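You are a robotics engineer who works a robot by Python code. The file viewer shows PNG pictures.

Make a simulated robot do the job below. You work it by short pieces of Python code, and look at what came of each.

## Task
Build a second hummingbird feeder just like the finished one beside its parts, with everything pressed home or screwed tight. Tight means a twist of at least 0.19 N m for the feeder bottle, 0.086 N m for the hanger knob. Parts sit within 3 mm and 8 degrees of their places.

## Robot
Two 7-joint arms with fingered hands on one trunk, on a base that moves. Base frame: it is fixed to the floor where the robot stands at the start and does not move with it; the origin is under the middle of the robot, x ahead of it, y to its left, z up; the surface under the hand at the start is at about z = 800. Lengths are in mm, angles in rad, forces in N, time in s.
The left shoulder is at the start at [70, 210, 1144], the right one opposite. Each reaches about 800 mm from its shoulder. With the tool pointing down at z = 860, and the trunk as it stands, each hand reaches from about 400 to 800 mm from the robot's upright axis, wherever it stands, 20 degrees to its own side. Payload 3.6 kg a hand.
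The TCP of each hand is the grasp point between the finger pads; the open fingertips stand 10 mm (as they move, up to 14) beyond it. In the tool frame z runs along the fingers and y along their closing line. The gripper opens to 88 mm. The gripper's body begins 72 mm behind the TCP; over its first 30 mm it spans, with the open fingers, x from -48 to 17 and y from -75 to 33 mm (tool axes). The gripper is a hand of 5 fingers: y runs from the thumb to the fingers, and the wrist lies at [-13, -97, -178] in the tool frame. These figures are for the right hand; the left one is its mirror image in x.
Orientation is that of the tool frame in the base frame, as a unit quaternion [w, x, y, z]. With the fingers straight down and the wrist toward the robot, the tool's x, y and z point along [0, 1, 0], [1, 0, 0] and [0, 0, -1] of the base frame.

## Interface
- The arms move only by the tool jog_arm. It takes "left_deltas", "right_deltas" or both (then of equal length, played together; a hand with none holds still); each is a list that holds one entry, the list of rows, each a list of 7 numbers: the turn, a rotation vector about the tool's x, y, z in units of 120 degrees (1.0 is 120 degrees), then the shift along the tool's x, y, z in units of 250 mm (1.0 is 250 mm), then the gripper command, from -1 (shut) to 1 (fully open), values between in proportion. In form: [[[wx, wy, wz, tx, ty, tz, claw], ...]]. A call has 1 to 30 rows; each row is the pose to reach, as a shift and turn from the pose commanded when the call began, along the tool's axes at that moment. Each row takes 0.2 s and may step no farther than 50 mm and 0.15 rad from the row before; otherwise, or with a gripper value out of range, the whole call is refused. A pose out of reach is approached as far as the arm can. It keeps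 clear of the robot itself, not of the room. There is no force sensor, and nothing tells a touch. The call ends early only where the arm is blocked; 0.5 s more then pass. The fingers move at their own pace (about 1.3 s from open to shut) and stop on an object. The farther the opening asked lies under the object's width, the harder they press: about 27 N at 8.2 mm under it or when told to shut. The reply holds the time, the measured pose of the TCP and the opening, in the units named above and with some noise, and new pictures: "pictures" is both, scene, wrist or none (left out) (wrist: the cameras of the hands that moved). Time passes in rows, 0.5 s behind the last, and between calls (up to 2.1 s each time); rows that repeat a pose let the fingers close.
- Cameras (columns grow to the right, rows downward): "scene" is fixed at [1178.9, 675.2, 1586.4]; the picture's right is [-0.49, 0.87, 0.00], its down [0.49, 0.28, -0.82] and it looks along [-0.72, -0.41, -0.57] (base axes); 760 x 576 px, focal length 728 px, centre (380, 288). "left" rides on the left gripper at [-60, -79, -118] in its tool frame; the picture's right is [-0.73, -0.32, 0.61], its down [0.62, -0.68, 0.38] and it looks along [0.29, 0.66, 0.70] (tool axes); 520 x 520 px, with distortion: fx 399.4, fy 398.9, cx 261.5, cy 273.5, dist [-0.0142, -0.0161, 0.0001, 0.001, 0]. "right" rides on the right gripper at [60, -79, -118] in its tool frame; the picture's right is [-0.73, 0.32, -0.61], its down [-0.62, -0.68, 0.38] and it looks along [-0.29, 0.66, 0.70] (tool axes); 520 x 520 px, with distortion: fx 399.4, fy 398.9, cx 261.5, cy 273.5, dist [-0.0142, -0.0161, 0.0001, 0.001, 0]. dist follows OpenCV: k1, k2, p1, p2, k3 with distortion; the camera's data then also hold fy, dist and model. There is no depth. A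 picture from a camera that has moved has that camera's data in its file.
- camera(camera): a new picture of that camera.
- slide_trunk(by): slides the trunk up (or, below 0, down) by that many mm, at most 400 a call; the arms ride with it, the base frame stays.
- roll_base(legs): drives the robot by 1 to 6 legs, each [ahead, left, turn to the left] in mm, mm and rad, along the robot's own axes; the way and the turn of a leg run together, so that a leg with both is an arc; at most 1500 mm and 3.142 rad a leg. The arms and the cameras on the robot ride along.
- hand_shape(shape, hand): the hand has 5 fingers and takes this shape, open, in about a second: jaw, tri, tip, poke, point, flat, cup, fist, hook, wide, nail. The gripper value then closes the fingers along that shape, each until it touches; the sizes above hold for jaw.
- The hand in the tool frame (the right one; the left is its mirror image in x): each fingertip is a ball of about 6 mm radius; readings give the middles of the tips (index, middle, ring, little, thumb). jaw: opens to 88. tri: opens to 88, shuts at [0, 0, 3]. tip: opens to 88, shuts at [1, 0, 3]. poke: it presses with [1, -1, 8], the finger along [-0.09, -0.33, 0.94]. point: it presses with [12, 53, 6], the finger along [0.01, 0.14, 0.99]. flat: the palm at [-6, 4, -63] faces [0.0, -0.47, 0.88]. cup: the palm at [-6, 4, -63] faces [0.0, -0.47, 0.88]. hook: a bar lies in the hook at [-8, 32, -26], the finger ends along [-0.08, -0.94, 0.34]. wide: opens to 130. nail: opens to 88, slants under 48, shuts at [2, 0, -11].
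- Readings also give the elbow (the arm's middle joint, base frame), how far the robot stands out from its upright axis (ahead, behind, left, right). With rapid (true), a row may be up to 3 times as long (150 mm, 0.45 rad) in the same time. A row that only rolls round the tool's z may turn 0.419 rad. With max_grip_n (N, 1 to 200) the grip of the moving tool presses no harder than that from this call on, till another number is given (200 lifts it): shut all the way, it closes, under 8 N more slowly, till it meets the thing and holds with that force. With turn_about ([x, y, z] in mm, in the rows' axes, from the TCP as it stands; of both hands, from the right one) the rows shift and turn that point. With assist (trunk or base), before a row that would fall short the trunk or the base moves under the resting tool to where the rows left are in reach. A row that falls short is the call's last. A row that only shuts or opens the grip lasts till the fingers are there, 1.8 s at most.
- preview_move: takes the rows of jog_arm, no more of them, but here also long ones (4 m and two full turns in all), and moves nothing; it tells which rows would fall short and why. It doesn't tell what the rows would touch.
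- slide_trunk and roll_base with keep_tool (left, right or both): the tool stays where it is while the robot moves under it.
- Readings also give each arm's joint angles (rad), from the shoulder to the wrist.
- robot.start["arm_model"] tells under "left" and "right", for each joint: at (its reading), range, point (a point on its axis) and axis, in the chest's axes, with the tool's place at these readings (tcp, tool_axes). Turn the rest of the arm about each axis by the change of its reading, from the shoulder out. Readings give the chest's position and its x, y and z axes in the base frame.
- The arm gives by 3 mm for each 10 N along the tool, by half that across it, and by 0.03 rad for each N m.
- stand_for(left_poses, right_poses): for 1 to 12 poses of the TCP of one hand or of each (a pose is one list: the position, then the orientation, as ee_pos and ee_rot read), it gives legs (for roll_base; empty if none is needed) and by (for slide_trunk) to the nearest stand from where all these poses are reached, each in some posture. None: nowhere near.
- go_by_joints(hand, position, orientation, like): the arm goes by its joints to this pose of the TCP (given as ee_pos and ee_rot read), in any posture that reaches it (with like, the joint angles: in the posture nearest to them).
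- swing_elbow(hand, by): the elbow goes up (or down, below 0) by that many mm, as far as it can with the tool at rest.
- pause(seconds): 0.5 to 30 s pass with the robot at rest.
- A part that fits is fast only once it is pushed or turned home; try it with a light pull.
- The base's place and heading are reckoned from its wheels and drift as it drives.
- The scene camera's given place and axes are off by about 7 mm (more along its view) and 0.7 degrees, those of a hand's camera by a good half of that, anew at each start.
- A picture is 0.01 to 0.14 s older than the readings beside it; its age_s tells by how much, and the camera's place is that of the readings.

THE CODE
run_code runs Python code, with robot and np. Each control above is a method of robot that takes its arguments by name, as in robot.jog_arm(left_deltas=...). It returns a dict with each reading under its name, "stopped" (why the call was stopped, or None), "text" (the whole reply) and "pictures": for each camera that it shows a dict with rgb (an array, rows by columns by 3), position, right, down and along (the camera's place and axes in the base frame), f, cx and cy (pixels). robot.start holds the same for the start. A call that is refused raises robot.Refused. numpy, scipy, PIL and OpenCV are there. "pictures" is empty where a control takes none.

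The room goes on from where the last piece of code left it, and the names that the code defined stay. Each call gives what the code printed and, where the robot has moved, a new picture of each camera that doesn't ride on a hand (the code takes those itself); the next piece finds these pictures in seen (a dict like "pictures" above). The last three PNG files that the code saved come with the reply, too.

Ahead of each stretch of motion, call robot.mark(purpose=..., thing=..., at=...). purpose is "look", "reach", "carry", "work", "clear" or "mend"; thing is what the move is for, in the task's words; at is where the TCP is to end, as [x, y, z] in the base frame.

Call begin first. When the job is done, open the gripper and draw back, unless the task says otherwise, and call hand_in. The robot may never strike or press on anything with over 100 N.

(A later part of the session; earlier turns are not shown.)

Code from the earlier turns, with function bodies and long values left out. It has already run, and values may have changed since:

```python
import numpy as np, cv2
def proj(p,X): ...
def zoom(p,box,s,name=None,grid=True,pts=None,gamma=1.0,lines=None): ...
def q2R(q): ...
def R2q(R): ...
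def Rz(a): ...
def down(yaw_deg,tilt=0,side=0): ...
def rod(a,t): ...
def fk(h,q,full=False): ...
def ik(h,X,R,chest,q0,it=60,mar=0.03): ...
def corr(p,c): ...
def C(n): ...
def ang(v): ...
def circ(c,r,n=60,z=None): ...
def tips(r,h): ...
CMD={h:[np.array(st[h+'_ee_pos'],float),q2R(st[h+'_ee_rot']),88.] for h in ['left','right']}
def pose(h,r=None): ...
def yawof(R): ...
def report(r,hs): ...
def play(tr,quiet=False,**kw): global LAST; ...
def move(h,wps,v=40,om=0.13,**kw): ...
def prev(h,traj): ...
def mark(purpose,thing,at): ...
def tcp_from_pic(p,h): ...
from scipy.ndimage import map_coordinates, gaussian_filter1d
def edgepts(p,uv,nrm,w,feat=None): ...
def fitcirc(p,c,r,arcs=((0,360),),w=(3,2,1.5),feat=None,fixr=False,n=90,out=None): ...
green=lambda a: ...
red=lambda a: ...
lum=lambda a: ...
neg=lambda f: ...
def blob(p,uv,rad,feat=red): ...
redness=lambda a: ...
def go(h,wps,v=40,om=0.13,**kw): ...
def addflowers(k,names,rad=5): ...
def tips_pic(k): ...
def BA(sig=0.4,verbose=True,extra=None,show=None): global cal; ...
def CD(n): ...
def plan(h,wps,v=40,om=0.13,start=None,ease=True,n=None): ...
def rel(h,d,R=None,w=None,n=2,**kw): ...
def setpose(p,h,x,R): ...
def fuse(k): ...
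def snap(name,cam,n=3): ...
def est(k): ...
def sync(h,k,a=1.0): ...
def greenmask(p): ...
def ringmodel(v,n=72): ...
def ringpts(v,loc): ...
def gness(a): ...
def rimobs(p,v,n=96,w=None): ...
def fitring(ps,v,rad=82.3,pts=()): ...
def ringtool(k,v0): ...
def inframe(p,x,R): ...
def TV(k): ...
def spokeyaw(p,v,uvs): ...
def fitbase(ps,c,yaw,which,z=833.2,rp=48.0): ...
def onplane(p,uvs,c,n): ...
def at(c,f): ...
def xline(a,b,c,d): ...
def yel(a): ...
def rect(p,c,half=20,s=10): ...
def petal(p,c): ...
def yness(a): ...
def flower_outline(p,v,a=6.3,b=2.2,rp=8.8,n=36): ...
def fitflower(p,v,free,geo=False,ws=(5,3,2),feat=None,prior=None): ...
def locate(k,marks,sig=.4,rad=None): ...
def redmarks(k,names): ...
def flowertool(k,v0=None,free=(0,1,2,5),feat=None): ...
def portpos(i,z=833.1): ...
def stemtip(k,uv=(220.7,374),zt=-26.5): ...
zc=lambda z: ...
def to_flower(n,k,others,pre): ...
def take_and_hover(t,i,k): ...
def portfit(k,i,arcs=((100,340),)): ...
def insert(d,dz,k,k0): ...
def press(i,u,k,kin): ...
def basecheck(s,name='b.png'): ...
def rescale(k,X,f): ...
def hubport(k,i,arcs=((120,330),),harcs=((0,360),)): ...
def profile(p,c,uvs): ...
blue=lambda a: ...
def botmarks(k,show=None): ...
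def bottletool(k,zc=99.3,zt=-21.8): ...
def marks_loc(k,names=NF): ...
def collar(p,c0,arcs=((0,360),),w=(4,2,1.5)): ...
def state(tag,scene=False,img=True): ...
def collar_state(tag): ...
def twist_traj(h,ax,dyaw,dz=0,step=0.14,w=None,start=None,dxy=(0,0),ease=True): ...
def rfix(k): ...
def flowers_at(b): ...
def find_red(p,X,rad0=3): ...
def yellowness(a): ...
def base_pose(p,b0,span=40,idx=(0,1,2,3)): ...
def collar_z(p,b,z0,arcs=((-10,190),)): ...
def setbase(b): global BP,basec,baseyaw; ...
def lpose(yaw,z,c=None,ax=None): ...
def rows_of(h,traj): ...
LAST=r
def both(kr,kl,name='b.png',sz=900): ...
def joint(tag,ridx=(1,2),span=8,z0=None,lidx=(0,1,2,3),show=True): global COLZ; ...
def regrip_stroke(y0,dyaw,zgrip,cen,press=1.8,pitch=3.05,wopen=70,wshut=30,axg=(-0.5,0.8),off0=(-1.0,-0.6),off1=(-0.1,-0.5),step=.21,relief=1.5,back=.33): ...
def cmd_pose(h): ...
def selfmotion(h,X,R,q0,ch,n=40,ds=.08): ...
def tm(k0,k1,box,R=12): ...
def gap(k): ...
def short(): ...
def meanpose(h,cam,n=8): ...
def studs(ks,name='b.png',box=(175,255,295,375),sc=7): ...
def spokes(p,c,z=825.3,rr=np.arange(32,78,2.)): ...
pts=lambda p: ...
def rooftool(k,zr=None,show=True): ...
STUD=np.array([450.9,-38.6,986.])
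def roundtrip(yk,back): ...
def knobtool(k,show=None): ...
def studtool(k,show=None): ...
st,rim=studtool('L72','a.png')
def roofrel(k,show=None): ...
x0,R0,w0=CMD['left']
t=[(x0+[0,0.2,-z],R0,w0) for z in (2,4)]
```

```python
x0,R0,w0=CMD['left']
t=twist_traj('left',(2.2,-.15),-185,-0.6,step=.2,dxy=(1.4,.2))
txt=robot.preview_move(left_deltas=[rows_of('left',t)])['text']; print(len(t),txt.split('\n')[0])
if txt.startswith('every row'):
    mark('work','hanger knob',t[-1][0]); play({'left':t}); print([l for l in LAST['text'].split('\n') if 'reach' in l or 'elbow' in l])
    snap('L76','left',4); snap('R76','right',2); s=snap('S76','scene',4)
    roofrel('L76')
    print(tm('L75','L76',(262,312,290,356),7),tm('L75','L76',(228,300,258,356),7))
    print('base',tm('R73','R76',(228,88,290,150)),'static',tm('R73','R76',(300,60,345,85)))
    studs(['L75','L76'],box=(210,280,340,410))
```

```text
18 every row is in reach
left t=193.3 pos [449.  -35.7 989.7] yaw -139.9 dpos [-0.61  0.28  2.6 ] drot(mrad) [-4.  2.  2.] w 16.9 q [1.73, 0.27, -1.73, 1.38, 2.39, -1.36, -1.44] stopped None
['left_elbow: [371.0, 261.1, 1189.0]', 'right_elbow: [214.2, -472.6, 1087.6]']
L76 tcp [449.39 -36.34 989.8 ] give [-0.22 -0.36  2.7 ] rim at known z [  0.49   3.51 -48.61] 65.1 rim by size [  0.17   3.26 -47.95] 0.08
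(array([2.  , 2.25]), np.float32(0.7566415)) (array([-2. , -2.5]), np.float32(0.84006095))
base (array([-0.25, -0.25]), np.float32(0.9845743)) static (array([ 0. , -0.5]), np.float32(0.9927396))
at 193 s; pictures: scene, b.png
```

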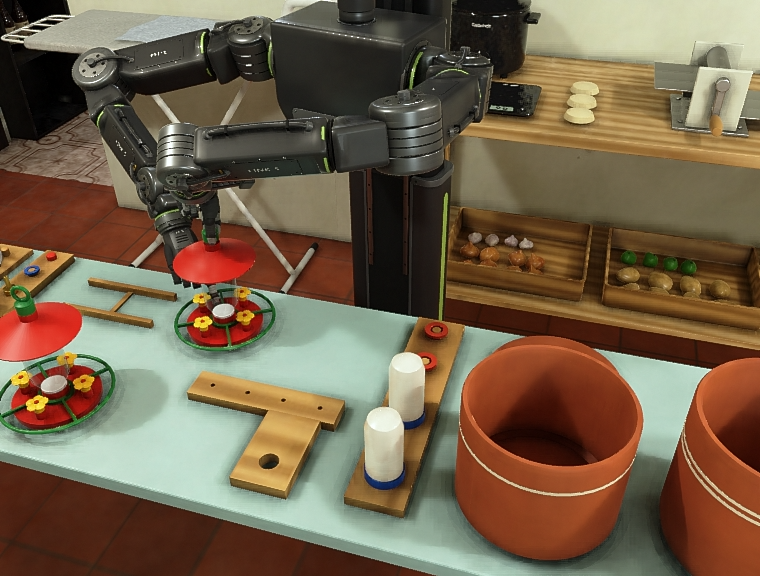

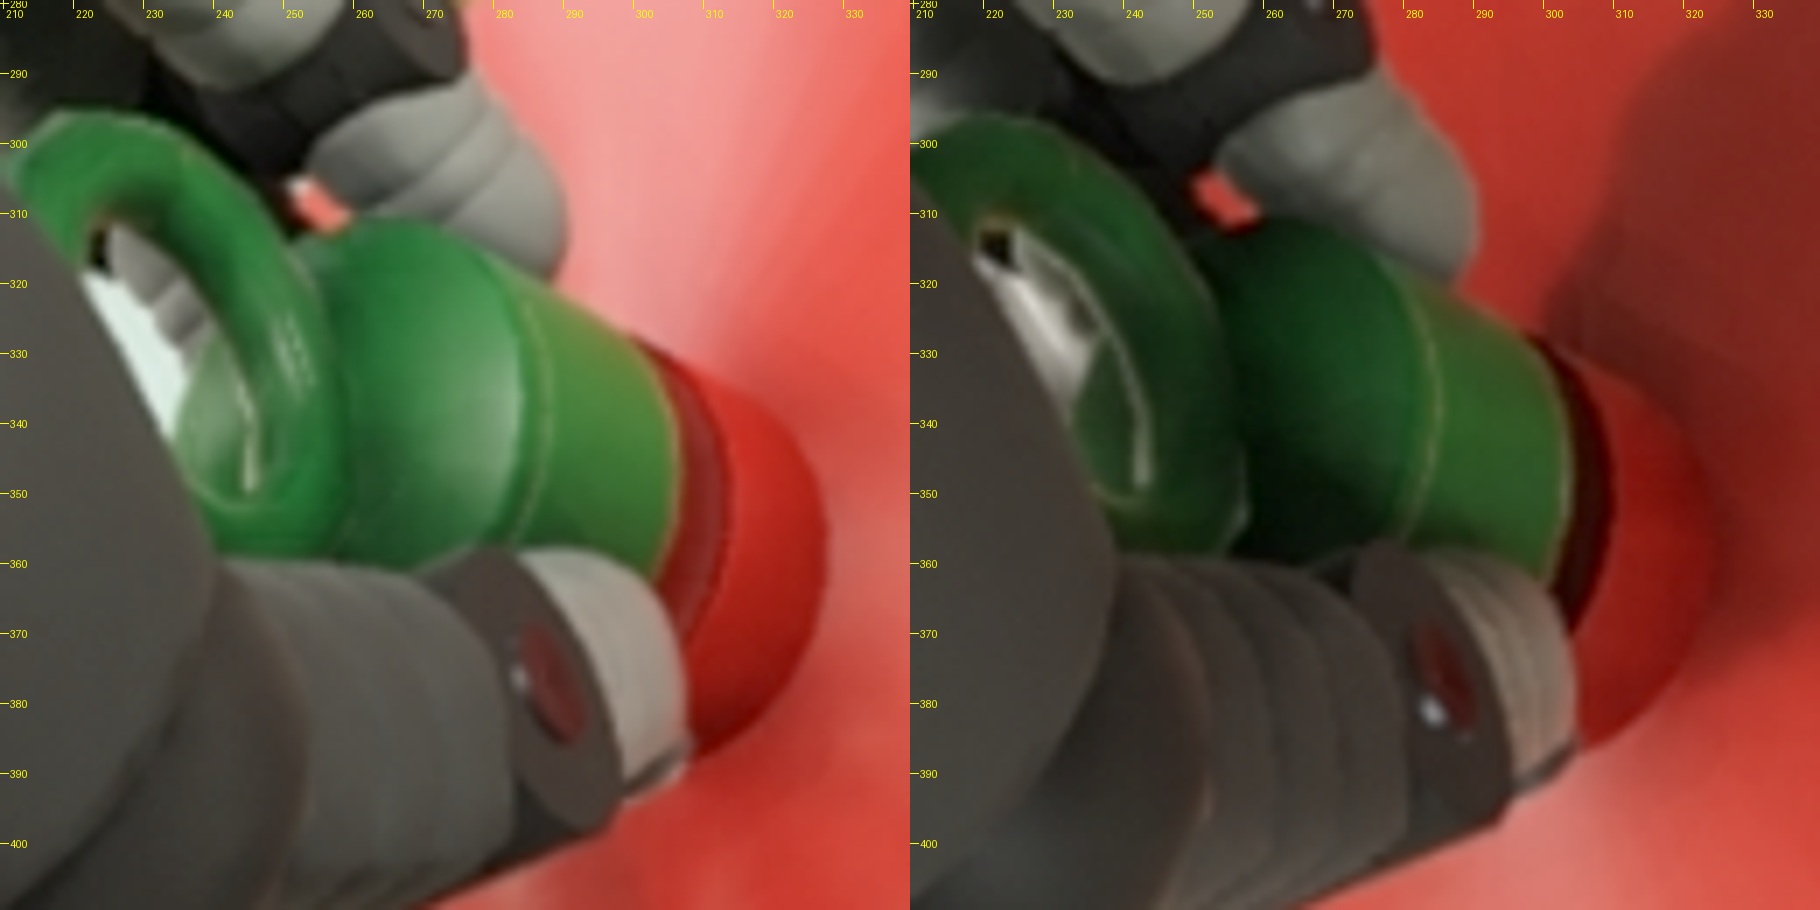

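```python
def knob_regrip(y0,zg,c0=(450.4,-38.0),c1=(451.5,-38.65),wopen=40,wshut=6,back=.26,rise=5):
    x0,R0,_=CMD['left']; yc=yawof(R0); dy=(y0-yc)%360
    rows=[(x0+[0,0,2.4],R0,wopen),(np.r_[c1,zg+rise*.7],R0,wopen)]
    tw=twist_traj('left',(0,0),dy,0,step=back,start=(np.r_[c1,zg],R0,wopen),dxy=np.array(c0)-c1); n=len(tw)
    for i,(x,R,w) in enumerate(tw): rows.append((x+[0,0,rise*min(1,(n-1-i)/3)],R,w))
    rows.append((rows[-1][0],rows[-1][1],wshut)); return rows
def knob_stroke(dyaw,ax=(0,0),press=1.5,dxy=(1.1,-.6),step=.2):
    x0,R0,w0=CMD['left']; st=(x0+[0,0,-press],R0,w0)
    return [st]+twist_traj('left',ax,dyaw,2.9*dyaw/360,step=step,start=st,dxy=dxy)
def ok(t):
    txt=robot.preview_move(left_deltas=[rows_of('left',t)])['text']
    if not txt.startswith('every row'): print(txt)
    return txt.startswith('every row')
t1=knob_regrip(50,989.3); print(len(t1))
if ok(t1):
    mark('work','hanger knob',t1[-1][0]); play({'left':t1})
    snap('L77','left',4); roofrel('L77'); print(LAST['left_fingertips'],short())
    studs(['L76','L77'],box=(210,280,340,410))
```

```text
17
left t=198.5 pos [451.6 -38.7 988.7] yaw 49.9 dpos [ 1.2 -0.7 -0.6] drot(mrad) [-1. -4. -2.] w 19.9 q [2.25, -0.16, -2.15, 1.7, 1.83, -1.41, 2.46] stopped None
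L77 tcp [451.27 -38.66 988.61] give [ 0.87 -0.66 -0.69] rim at known z [ -0.09  -0.26 -47.41] 64.93 rim by size [ -0.19  -0.33 -47.2 ] 0.07
[[-8.2, 14.7, 2.8], [7.5, 13.7, 1.8], [21.6, -6.8, -50.6], [29.4, -5.6, -56.3], [-0.2, -16.0, 1.5]] False
at 198 s; pictures: scene, b.png
```

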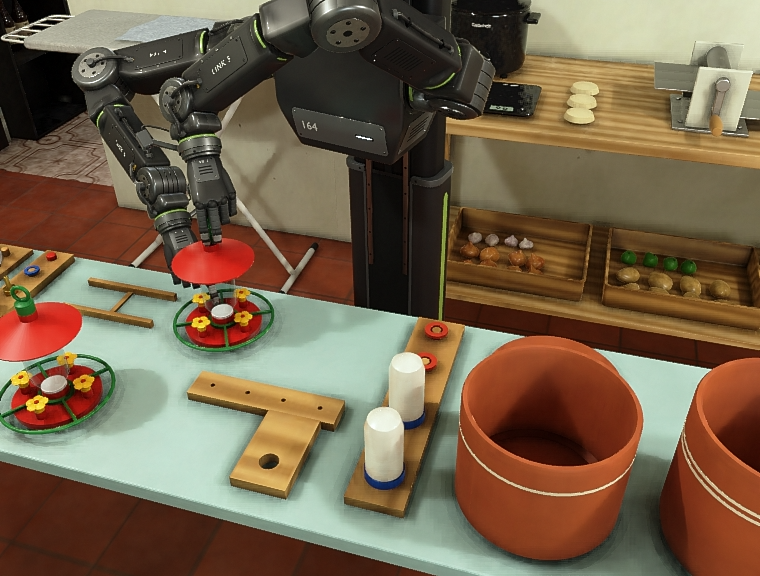

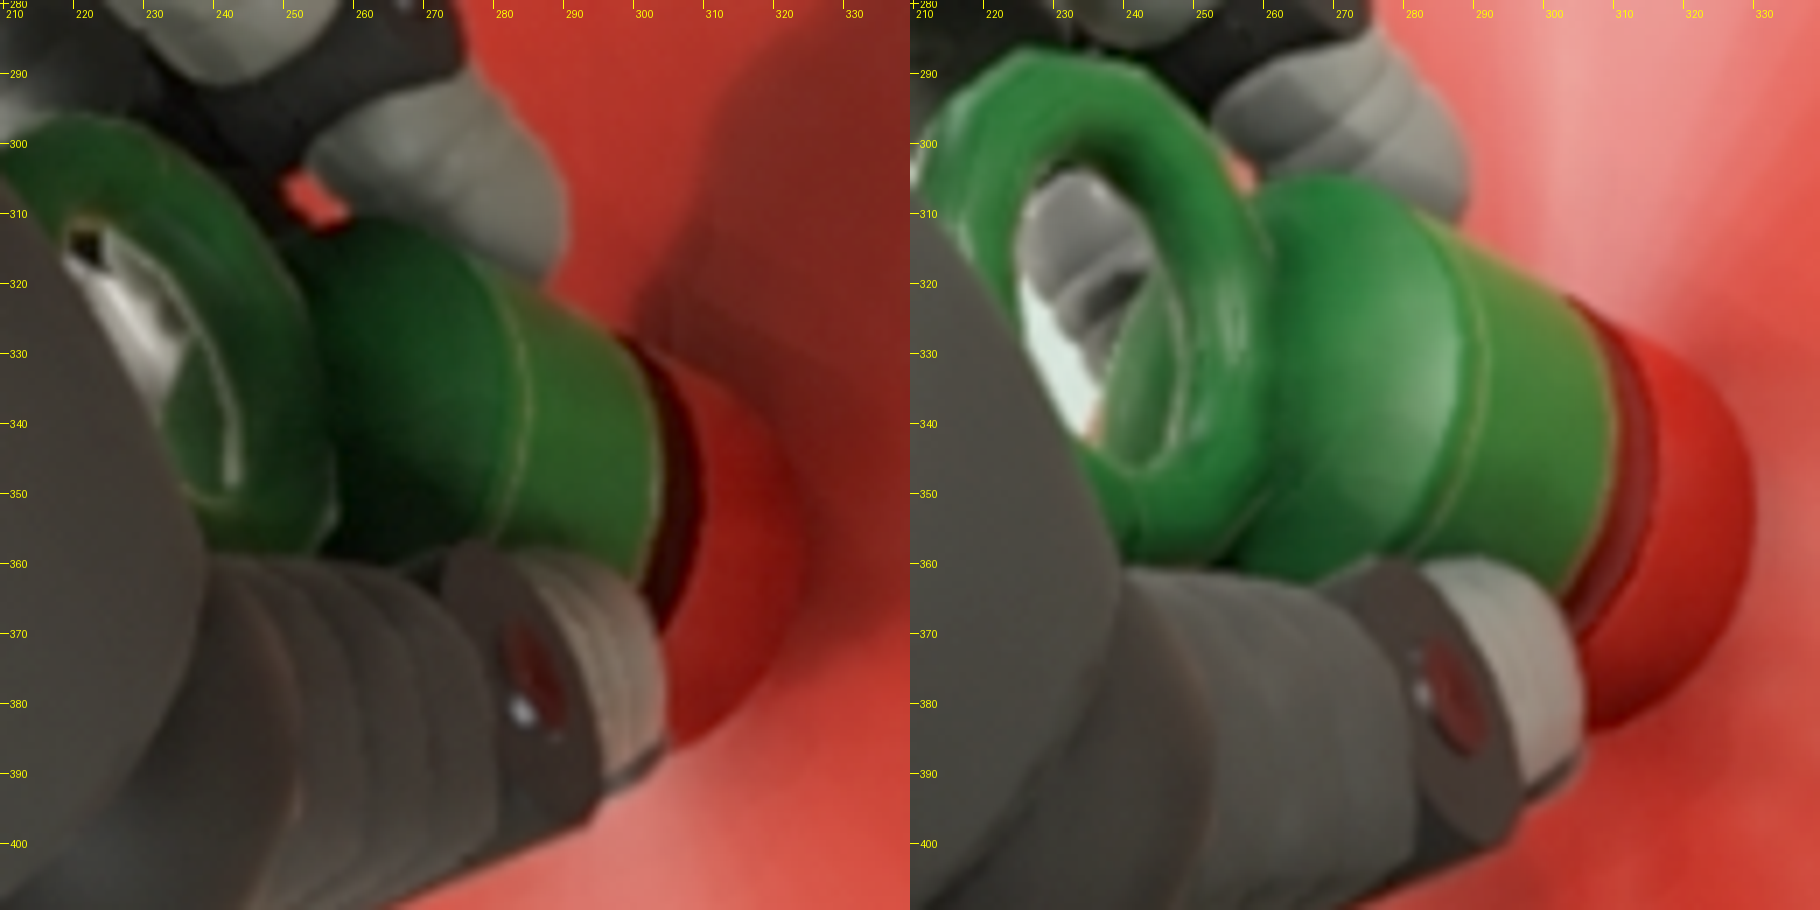

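```python
t=knob_stroke(-195,ax=(-.3,0),press=1.2,dxy=(1.6,-.6))
if ok(t):
    mark('work','hanger knob',t[-1][0]); play({'left':t})
    snap('L78','left',4); snap('R78','right',2); roofrel('L78'); print(LAST['left_fingertips'],short())
    print('base',tm('R73','R78',(228,88,290,150)),'static',tm('R73','R78',(300,60,345,85)))
    studs(['L77','L78'],box=(210,280,340,410))
```

```text
left t=203.1 pos [451.2 -38.3 987.8] yaw -145.0 dpos [-1.2   0.74  1.27] drot(mrad) [ 1.  2. -0.] w 19.6 q [1.75, 0.22, -1.77, 1.32, 2.43, -1.41, -1.55] stopped None
L78 tcp [451.59 -38.43 987.65] give [-0.81  0.6   1.12] rim at known z [  0.88   0.5  -46.45] 65.27 rim by size [  0.34   0.12 -45.38] 0.13
[[-7.9, 14.4, 2.6], [7.7, 13.1, 2.4], [20.9, -4.3, -54.8], [30.9, -3.3, -59.2], [1.0, -15.6, 2.5]] False
base (array([1.5, 1. ]), np.float32(0.974299)) static (array([0.25, 0.5 ]), np.float32(0.98753196))
at 203 s; pictures: scene, b.png
```

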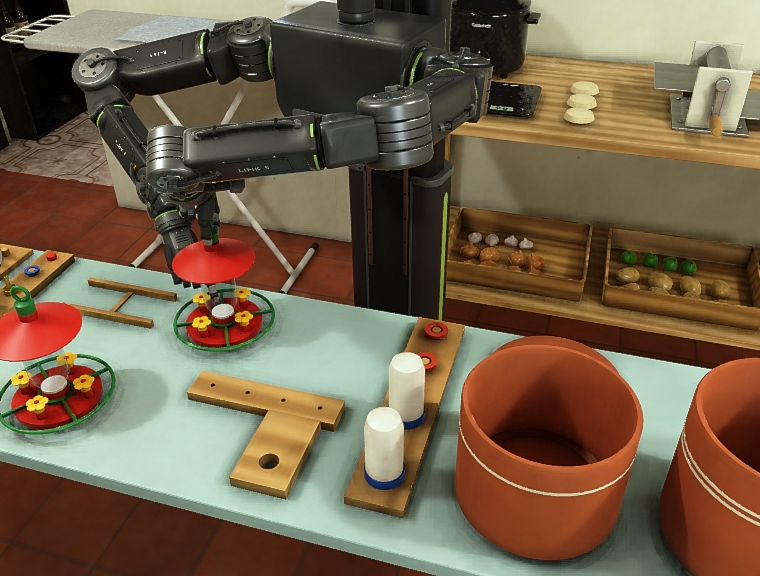

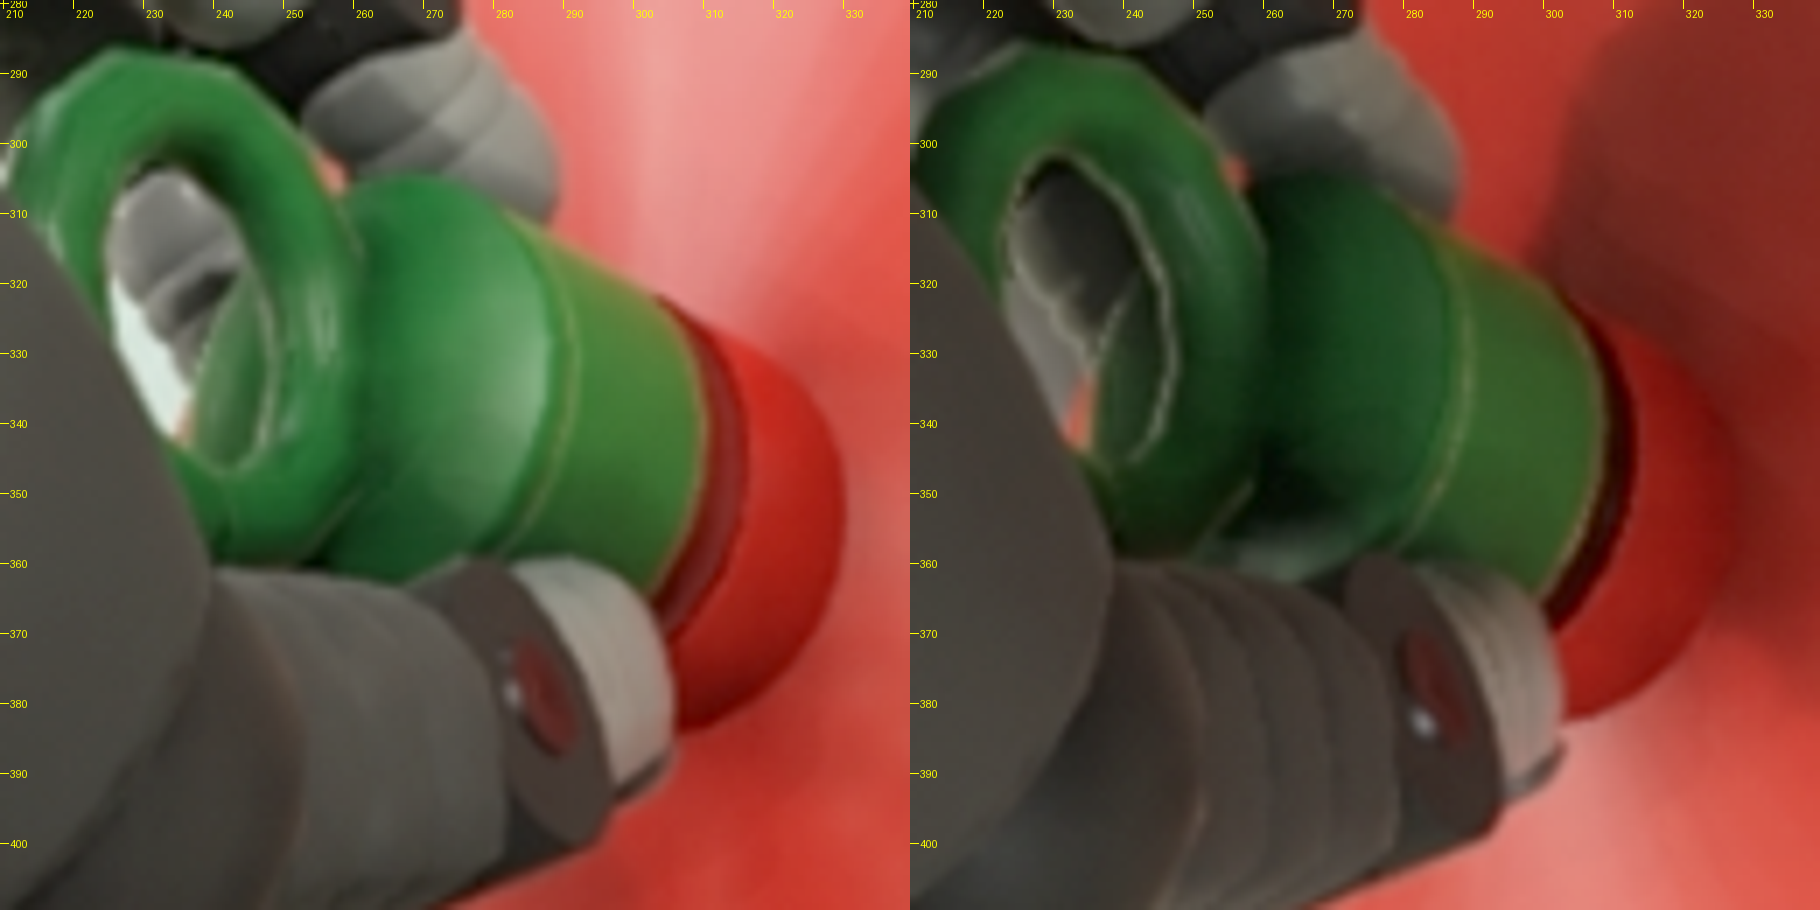

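```python
t1=knob_regrip(50,988.1,c0=(450.2,-38.0),c1=(451.9,-39.0))
if ok(t1):
    mark('work','hanger knob',t1[-1][0]); play({'left':t1})
    snap('L79','left',3); a,rim=roofrel('L79')
    if not short() and 16<LAST['left_grip_width']<22:
        t=knob_stroke(-195,ax=(np.clip(rim[1],-1,1),np.clip(rim[0],-.5,.5)),press=1.4,dxy=(1.6,-.6))
        if ok(t):
            mark('work','hanger knob',t[-1][0]); play({'left':t})
            snap('L80','left',4); snap('R80','right',2); roofrel('L80'); print(LAST['left_fingertips'],short())
            print('base',tm('R78','R80',(228,88,290,150)),'static',tm('R78','R80',(300,60,345,85)))
            studs(['L79','L80'],box=(210,280,340,410))
```

```text
left t=205.7 pos [451.9 -38.  994. ] yaw -50.2 dpos [1.7 0.  5.9] drot(mrad) [   -1.    -2. -1749.] w 39.6 q [2.55, -0.02, -2.58, 2.02, 1.86, -0.01, 0.8] stopped None
L79 tcp [451.91 -38.55 994.  ] give [ 1.71 -0.55  5.9 ] rim at known z [ -0.19   0.09 -52.79] 64.82 rim by size [ -0.16   0.12 -52.87] 0.1
at 206 s; pictures: scene
```

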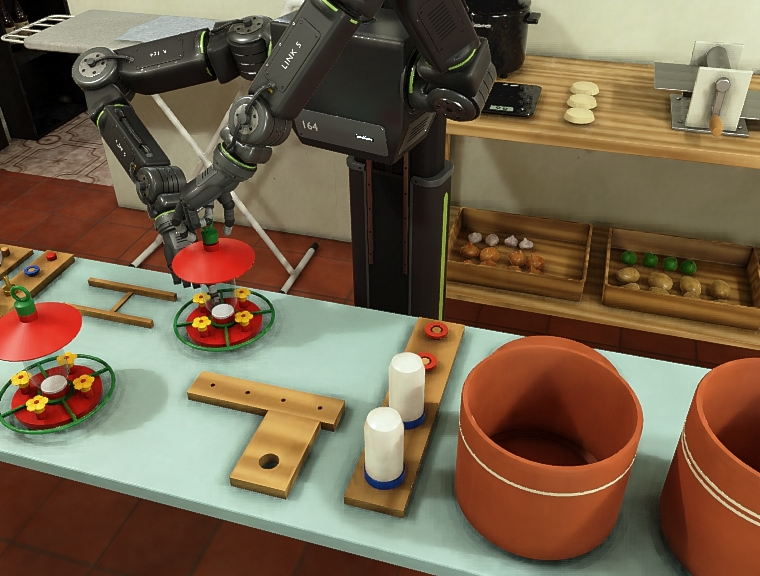

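```python
print([l for l in LAST['text'].split('\n') if 'reach' in l])
x,R,o=cmd_pose('left'); print(x,yawof(R))
CMD['left']=[np.array([x[0],x[1],x[2]]),down(yawof(R)),40]
x0,R0,_=CMD['left']; c0=np.array([450.2,-38.0]); zg=988.1
tw=twist_traj('left',(0,0),50-yawof(R0),0,step=.17,dxy=c0-x0[:2]); n=len(tw); t1=[]
for i,(x,R,w) in enumerate(tw):
    z=zg+(x0[2]+3-zg)*min(1,(n-1-i)/3); t1.append((np.r_[x[:2],z],R,46))
t1.append((t1[-1][0],t1[-1][1],6))
if ok(t1):
    mark('work','hanger knob',t1[-1][0]); play({'left':t1})
    snap('L80','left',3); snap('R80','right',2); a,rim=roofrel('L80'); print(short())
    print('base',tm('R78','R80',(228,88,290,150)),'static',tm('R78','R80',(300,60,345,85)))
    studs(['L78','L80'],box=(210,280,340,410))
```

```text
['left hand out of reach, approached as far as the arm can: row 10 (row 10: joint 3 at its end (1 is at the shoulder); short by 1.0 mm and 0.175 rad)']
[450.96 -38.18 993.47] -50.13308242668332
Traceback (most recent call last):
  File "code144", line 10, in <module>
    mark('work','hanger knob',t1[-1][0]); play({'left':t1})
                                          ~~~~^^^^^^^^^^^^^
  File "code10", line 39, in play
    r=robot.jog_arm(**a,pictures='none',**kw); LAST=r; LOG.append(r)
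Refused: row 10 steps farther than a row can; nothing moved
at 206 s; pictures: scene
```

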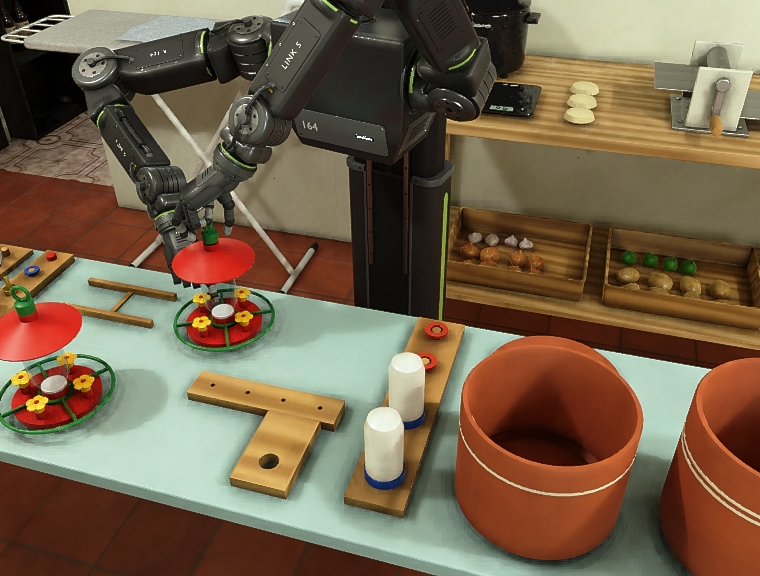

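```python
tw=twist_traj('left',(0,0),50-yawof(R0),0,step=.146,dxy=c0-x0[:2]); n=len(tw); t1=[]
for i,(x,R,w) in enumerate(tw):
    z=zg+(x0[2]+3-zg)*min(1,(n-1-i)/3); t1.append((np.r_[x[:2],z],R,46))
t1.append((t1[-1][0],t1[-1][1],6))
if ok(t1):
    mark('work','hanger knob',t1[-1][0]); play({'left':t1})
    snap('L80','left',3); snap('R80','right',2); a,rim=roofrel('L80'); print(short())
    print('base',tm('R78','R80',(228,88,290,150)),'static',tm('R78','R80',(300,60,345,85)))
    studs(['L78','L80'],box=(210,280,340,410))
```

```text
left t=210.3 pos [450.4 -38.2 989.1] yaw 49.9 dpos [ 0.2 -0.2  1. ] drot(mrad) [-1.  4. -2.] w 15.8 q [2.25, -0.15, -2.15, 1.7, 1.83, -1.42, 2.46] stopped None
L80 tcp [449.83 -37.82 988.89] give [-0.37  0.18  0.79] rim at known z [  0.11  -1.31 -47.68] 64.97 rim by size [ -0.04  -1.42 -47.38] 0.12
False
base (array([0., 0.]), np.float32(0.99401104)) static (array([ 0.  , -0.25]), np.float32(0.9950611))
at 210 s; pictures: scene, b.png
```

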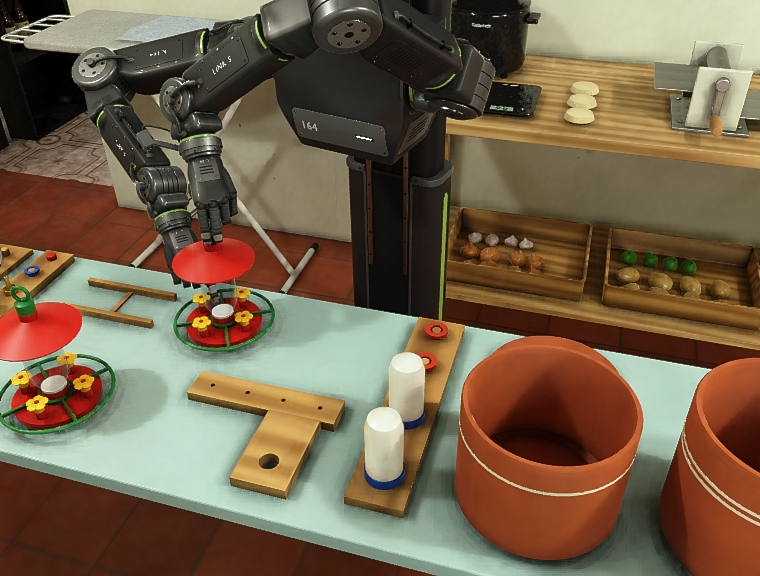

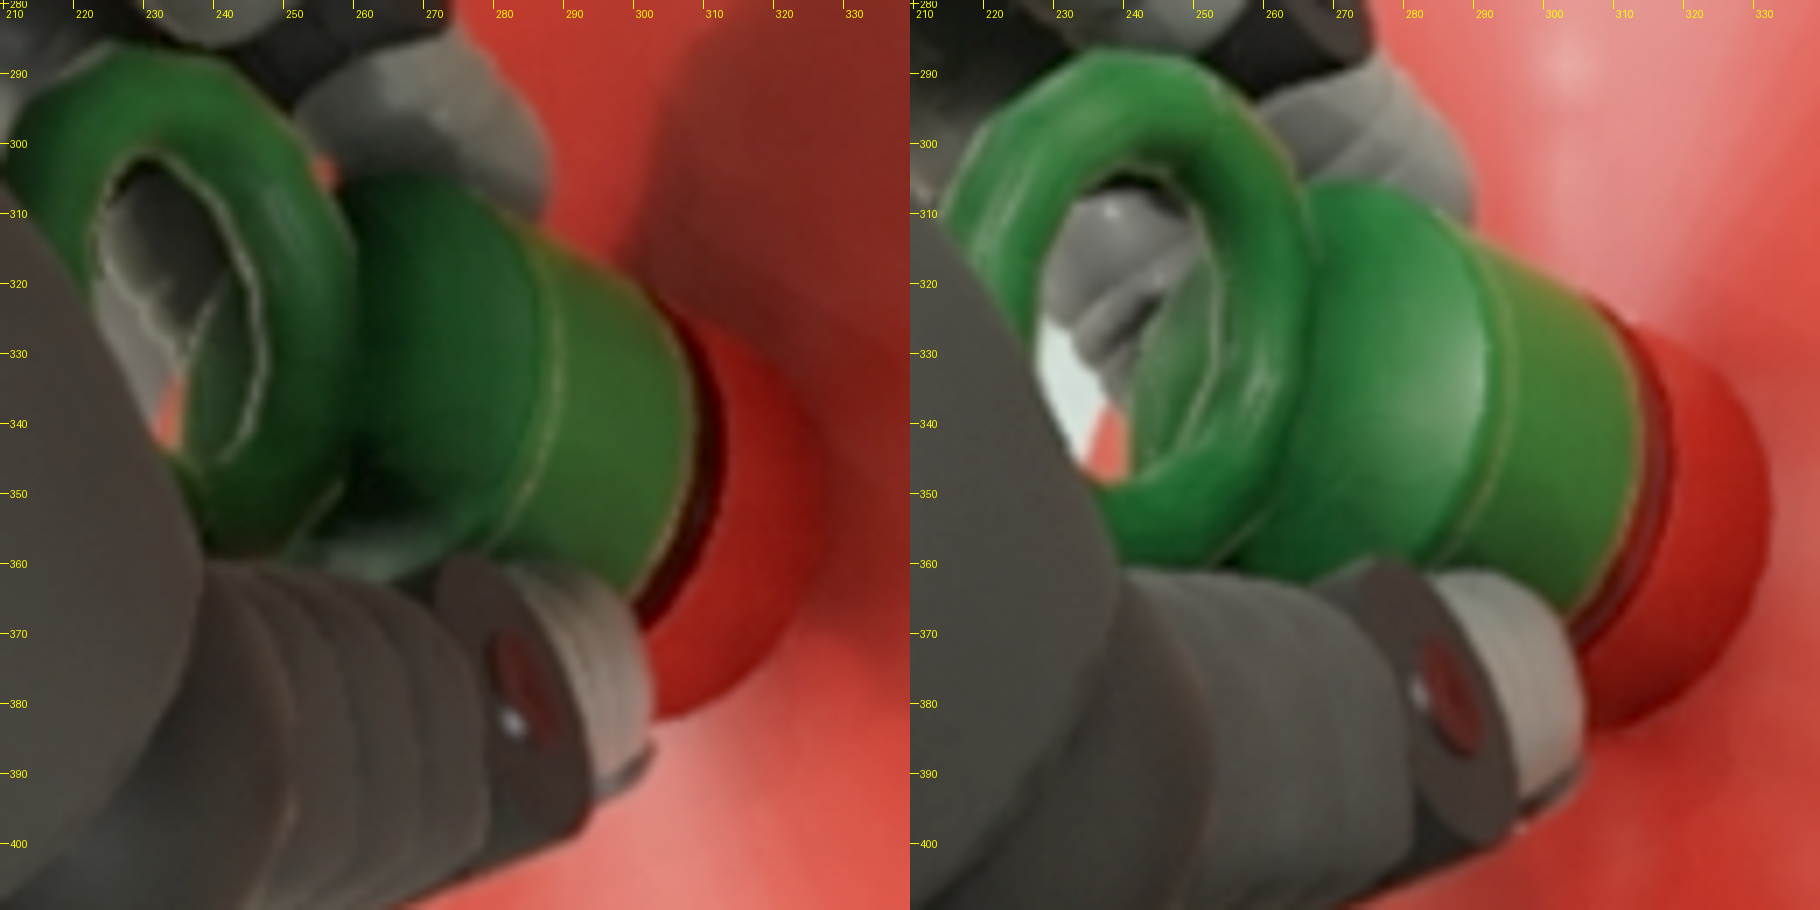

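```python
t=knob_stroke(-183,ax=(-1.1,0),press=1.0,dxy=(1.2,-.6))
if ok(t):
    mark('work','hanger knob',t[-1][0]); play({'left':t})
    snap('L81','left',4); snap('R81','right',2); roofrel('L81'); print(LAST['left_fingertips'],short())
    print('base',tm('R78','R81',(228,88,290,150)),'static',tm('R78','R81',(300,60,345,85)))
    studs(['L80','L81'],box=(210,280,340,410))
```

```text
left t=214.5 pos [452.3 -40.2 986.3] yaw -133.1 dpos [-0.75 -0.14  0.67] drot(mrad) [-3. -1. -1.] w 14.8 q [1.69, 0.29, -1.67, 1.41, 2.31, -1.31, -1.31] stopped None
L81 tcp [452.98 -40.61 985.99] give [-0.07 -0.55  0.36] rim at known z [ -0.88  -2.49 -44.78] 64.47 rim by size [ -0.39  -2.16 -45.76] 0.11
[[-7.0, 14.0, 4.0], [7.9, 12.4, 3.8], [21.0, -3.7, -55.6], [29.8, -4.8, -58.7], [0.2, -16.2, 1.9]] False
base (array([-0.5 , -0.75]), np.float32(0.98757744)) static (array([-0.25, -0.25]), np.float32(0.99330205))
at 214 s; pictures: scene, b.png
```

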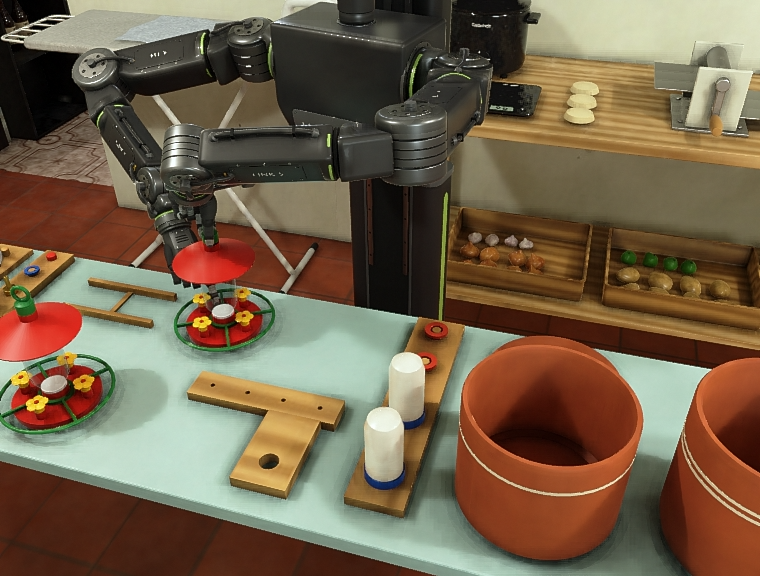

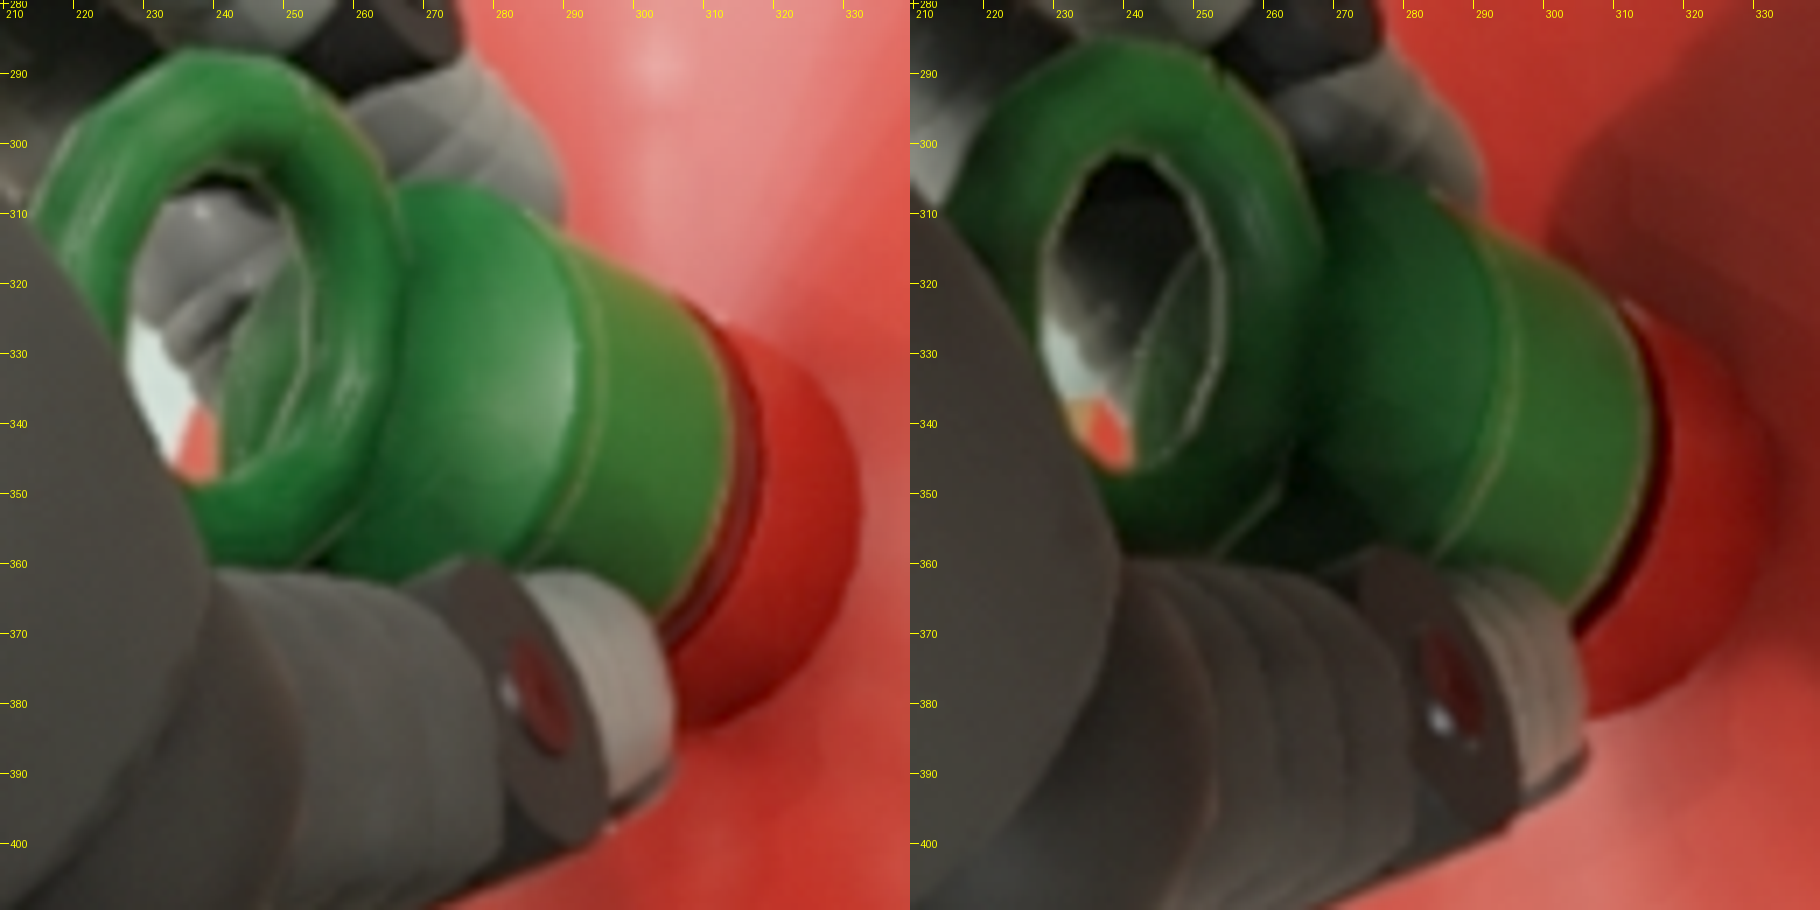

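```python
t1=knob_regrip(50,986.0,c0=(450.7,-38.4),c1=(451.8,-38.4),back=.25,rise=4.5)
if ok(t1):
    mark('work','hanger knob',t1[-1][0]); play({'left':t1})
    snap('L82','left',4); snap('R82','right',2); a,rim=roofrel('L82'); print(short(),LAST['left_fingertips'])
    studs(['L81','L82'],box=(210,280,340,410))
def knobgap(k):
    """knob's bottom edge against the hub's top edge and the hub's foot, along the axis"""
    x,R=est(k); p=TV(k); az0=np.degrees(np.arctan2(p['position'][1],p['position'][0])); o=[]
    import io,contextlib
    with contextlib.redirect_stdout(io.StringIO()): a,rim=roofrel(k)
    res=[]
    for f,z0,r in ((red,-rim[2]-36,12.3),):
        best=[]
        for z in np.arange(7,15,.25):
            c=np.array([rim[0],rim[1],-z]); U=np.radians(np.arange(az0+25,az0+70,3)); 
            pin=proj(p,c+(r-.35)*np.c_[np.cos(U),np.sin(U),0*U]); pout=proj(p,c+(r+.35)*np.c_[np.cos(U),np.sin(U),0*U]); G=green(p['rgb'].astype(float))
            best.append(((map_coordinates(G,pin.T[::-1],order=1)-map_coordinates(G,pout.T[::-1],order=1)).mean(),z))
        z=max(best)[1]; print(k,'knob bottom tool z',z,'above rim',round(-rim[2]-z,2),'gap',round(-rim[2]-z-33.6,2))
for k in ['L75','L76','L77','L78','L80','L81','L82']: knobgap(k)
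```

```text
left t=219.4 pos [450.8 -39.6 986.1] yaw 50.1 dpos [ 0.1 -1.2  0.1] drot(mrad) [3. 1. 2.] w 17.2 q [2.24, -0.17, -2.15, 1.7, 1.83, -1.42, 2.47] stopped None
L82 tcp [450.79 -39.01 985.93] give [ 0.09 -0.61 -0.07] rim at known z [  0.44  -0.25 -44.73] 64.75 rim by size [  0.57  -0.16 -44.98] 0.07
False [[-8.1, 14.2, 3.6], [7.5, 12.8, 2.8], [20.5, -6.2, -51.2], [30.1, -6.9, -56.4], [0.2, -16.2, 1.9]]
L75 knob bottom tool z 10.5 above rim 38.97 gap 5.37
L76 knob bottom tool z 10.0 above rim 37.95 gap 4.35
L77 knob bottom tool z 9.25 above rim 37.95 gap 4.35
L78 knob bottom tool z 9.0 above rim 36.38 gap 2.78
L80 knob bottom tool z 10.25 above rim 37.13 gap 3.53
L81 knob bottom tool z 10.5 above rim 35.26 gap 1.66
L82 knob bottom tool z 9.25 above rim 35.73 gap 2.13
at 219 s; pictures: scene, b.png
```

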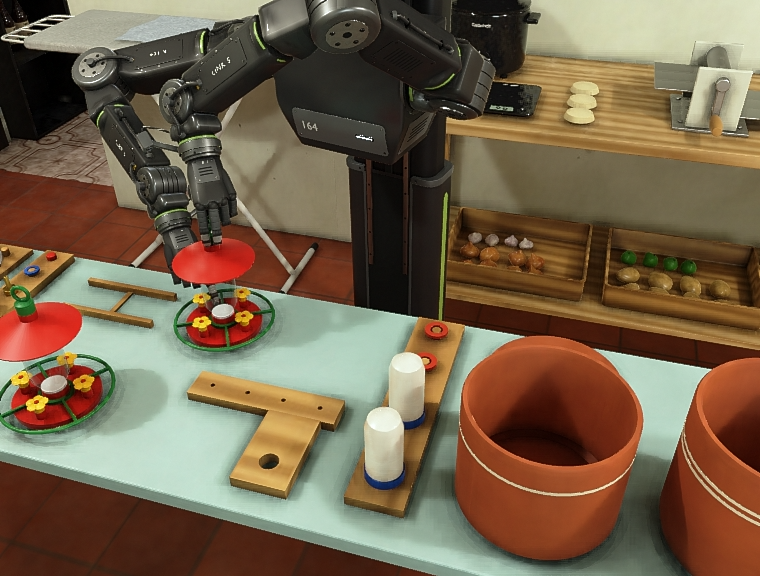

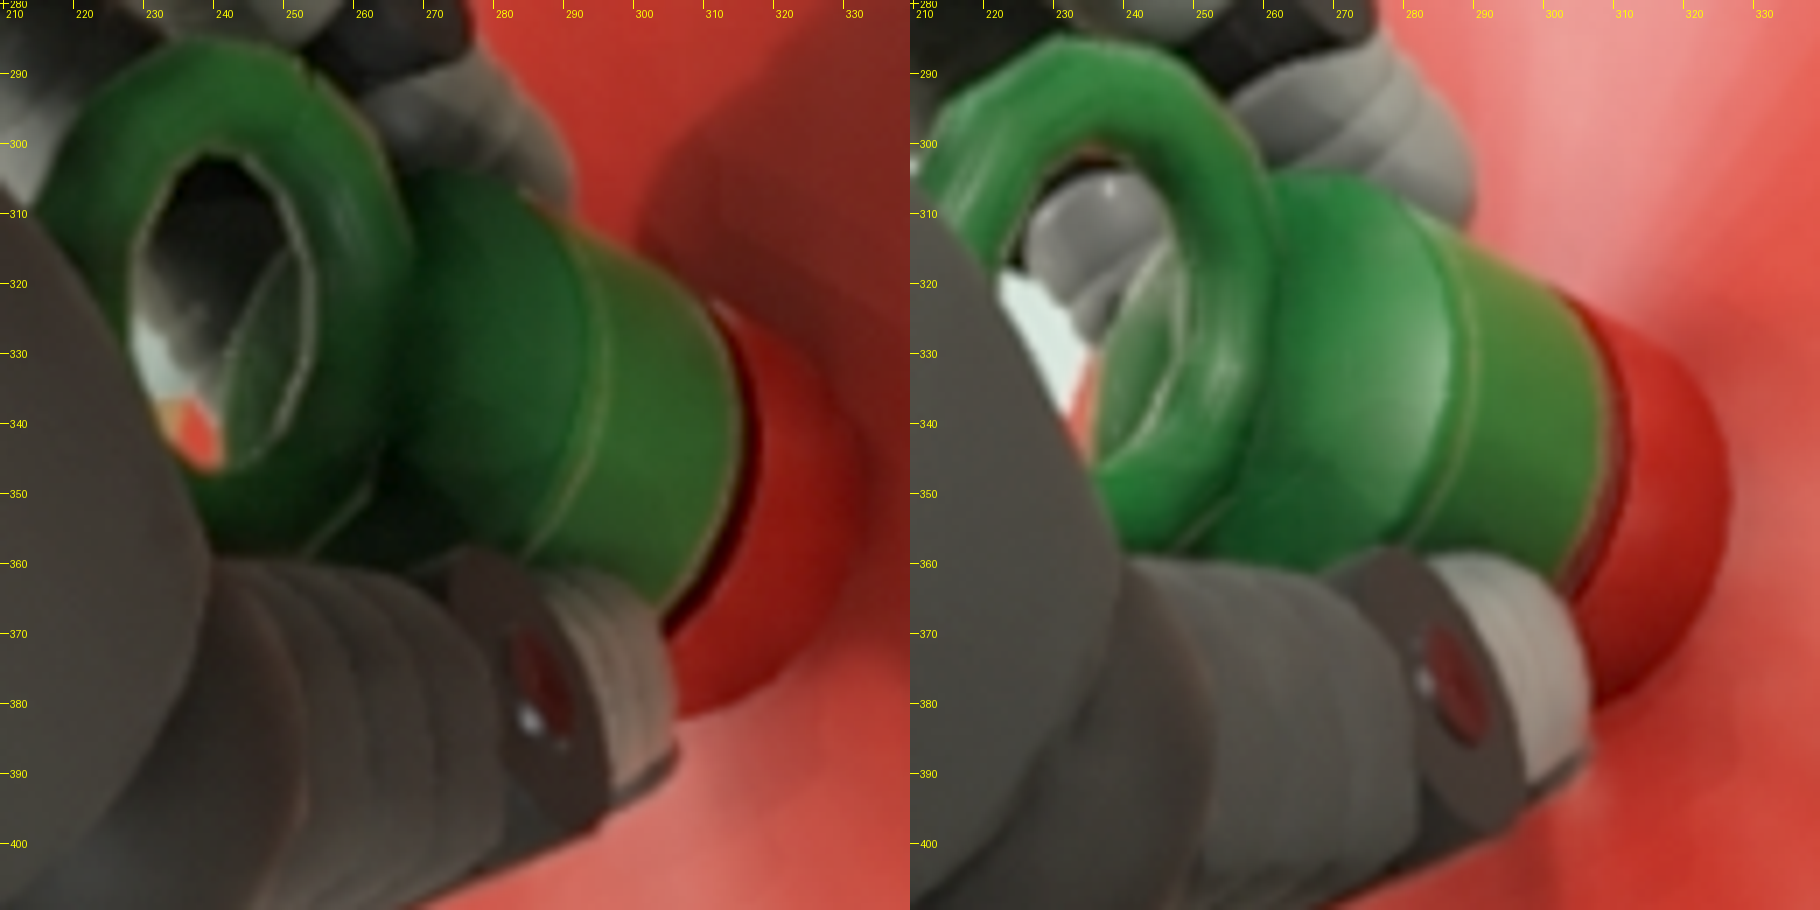

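```python
t=knob_stroke(-183,ax=(-.3,0.2),press=1.6,dxy=(1.2,-.2),step=.19)
if ok(t):
    mark('work','hanger knob',t[-1][0]); play({'left':t})
    snap('L83','left',4); snap('R83','right',2); roofrel('L83'); print(LAST['left_fingertips'],short()); knobgap('L83')
    print('base',tm('R82','R83',(228,88,290,150)),'static',tm('R82','R83',(300,60,345,85)))
    studs(['L82','L83'],box=(210,280,340,410))
```

```text
left t=223.8 pos [452.1 -38.4 983.3] yaw -132.8 dpos [-0.51  0.3   0.37] drot(mrad) [-2.  5.  3.] w 17.2 q [1.69, 0.3, -1.69, 1.41, 2.33, -1.31, -1.32] stopped None
L83 tcp [452.66 -38.27 983.85] give [0.04 0.42 0.92] rim at known z [  0.21  -0.72 -42.66] 64.66 rim by size [  0.44  -0.55 -43.12] 0.08
[[-8.1, 14.2, 3.6], [7.9, 13.5, 2.0], [21.3, -2.6, -55.0], [31.1, -3.8, -60.3], [0.6, -15.2, 2.2]] False
L83 knob bottom tool z 9.25 above rim 33.87 gap 0.27
base (array([0.75, 0.  ]), np.float32(0.98593515)) static (array([0.75, 0.5 ]), np.float32(0.9937475))
at 224 s; pictures: scene, b.png
```

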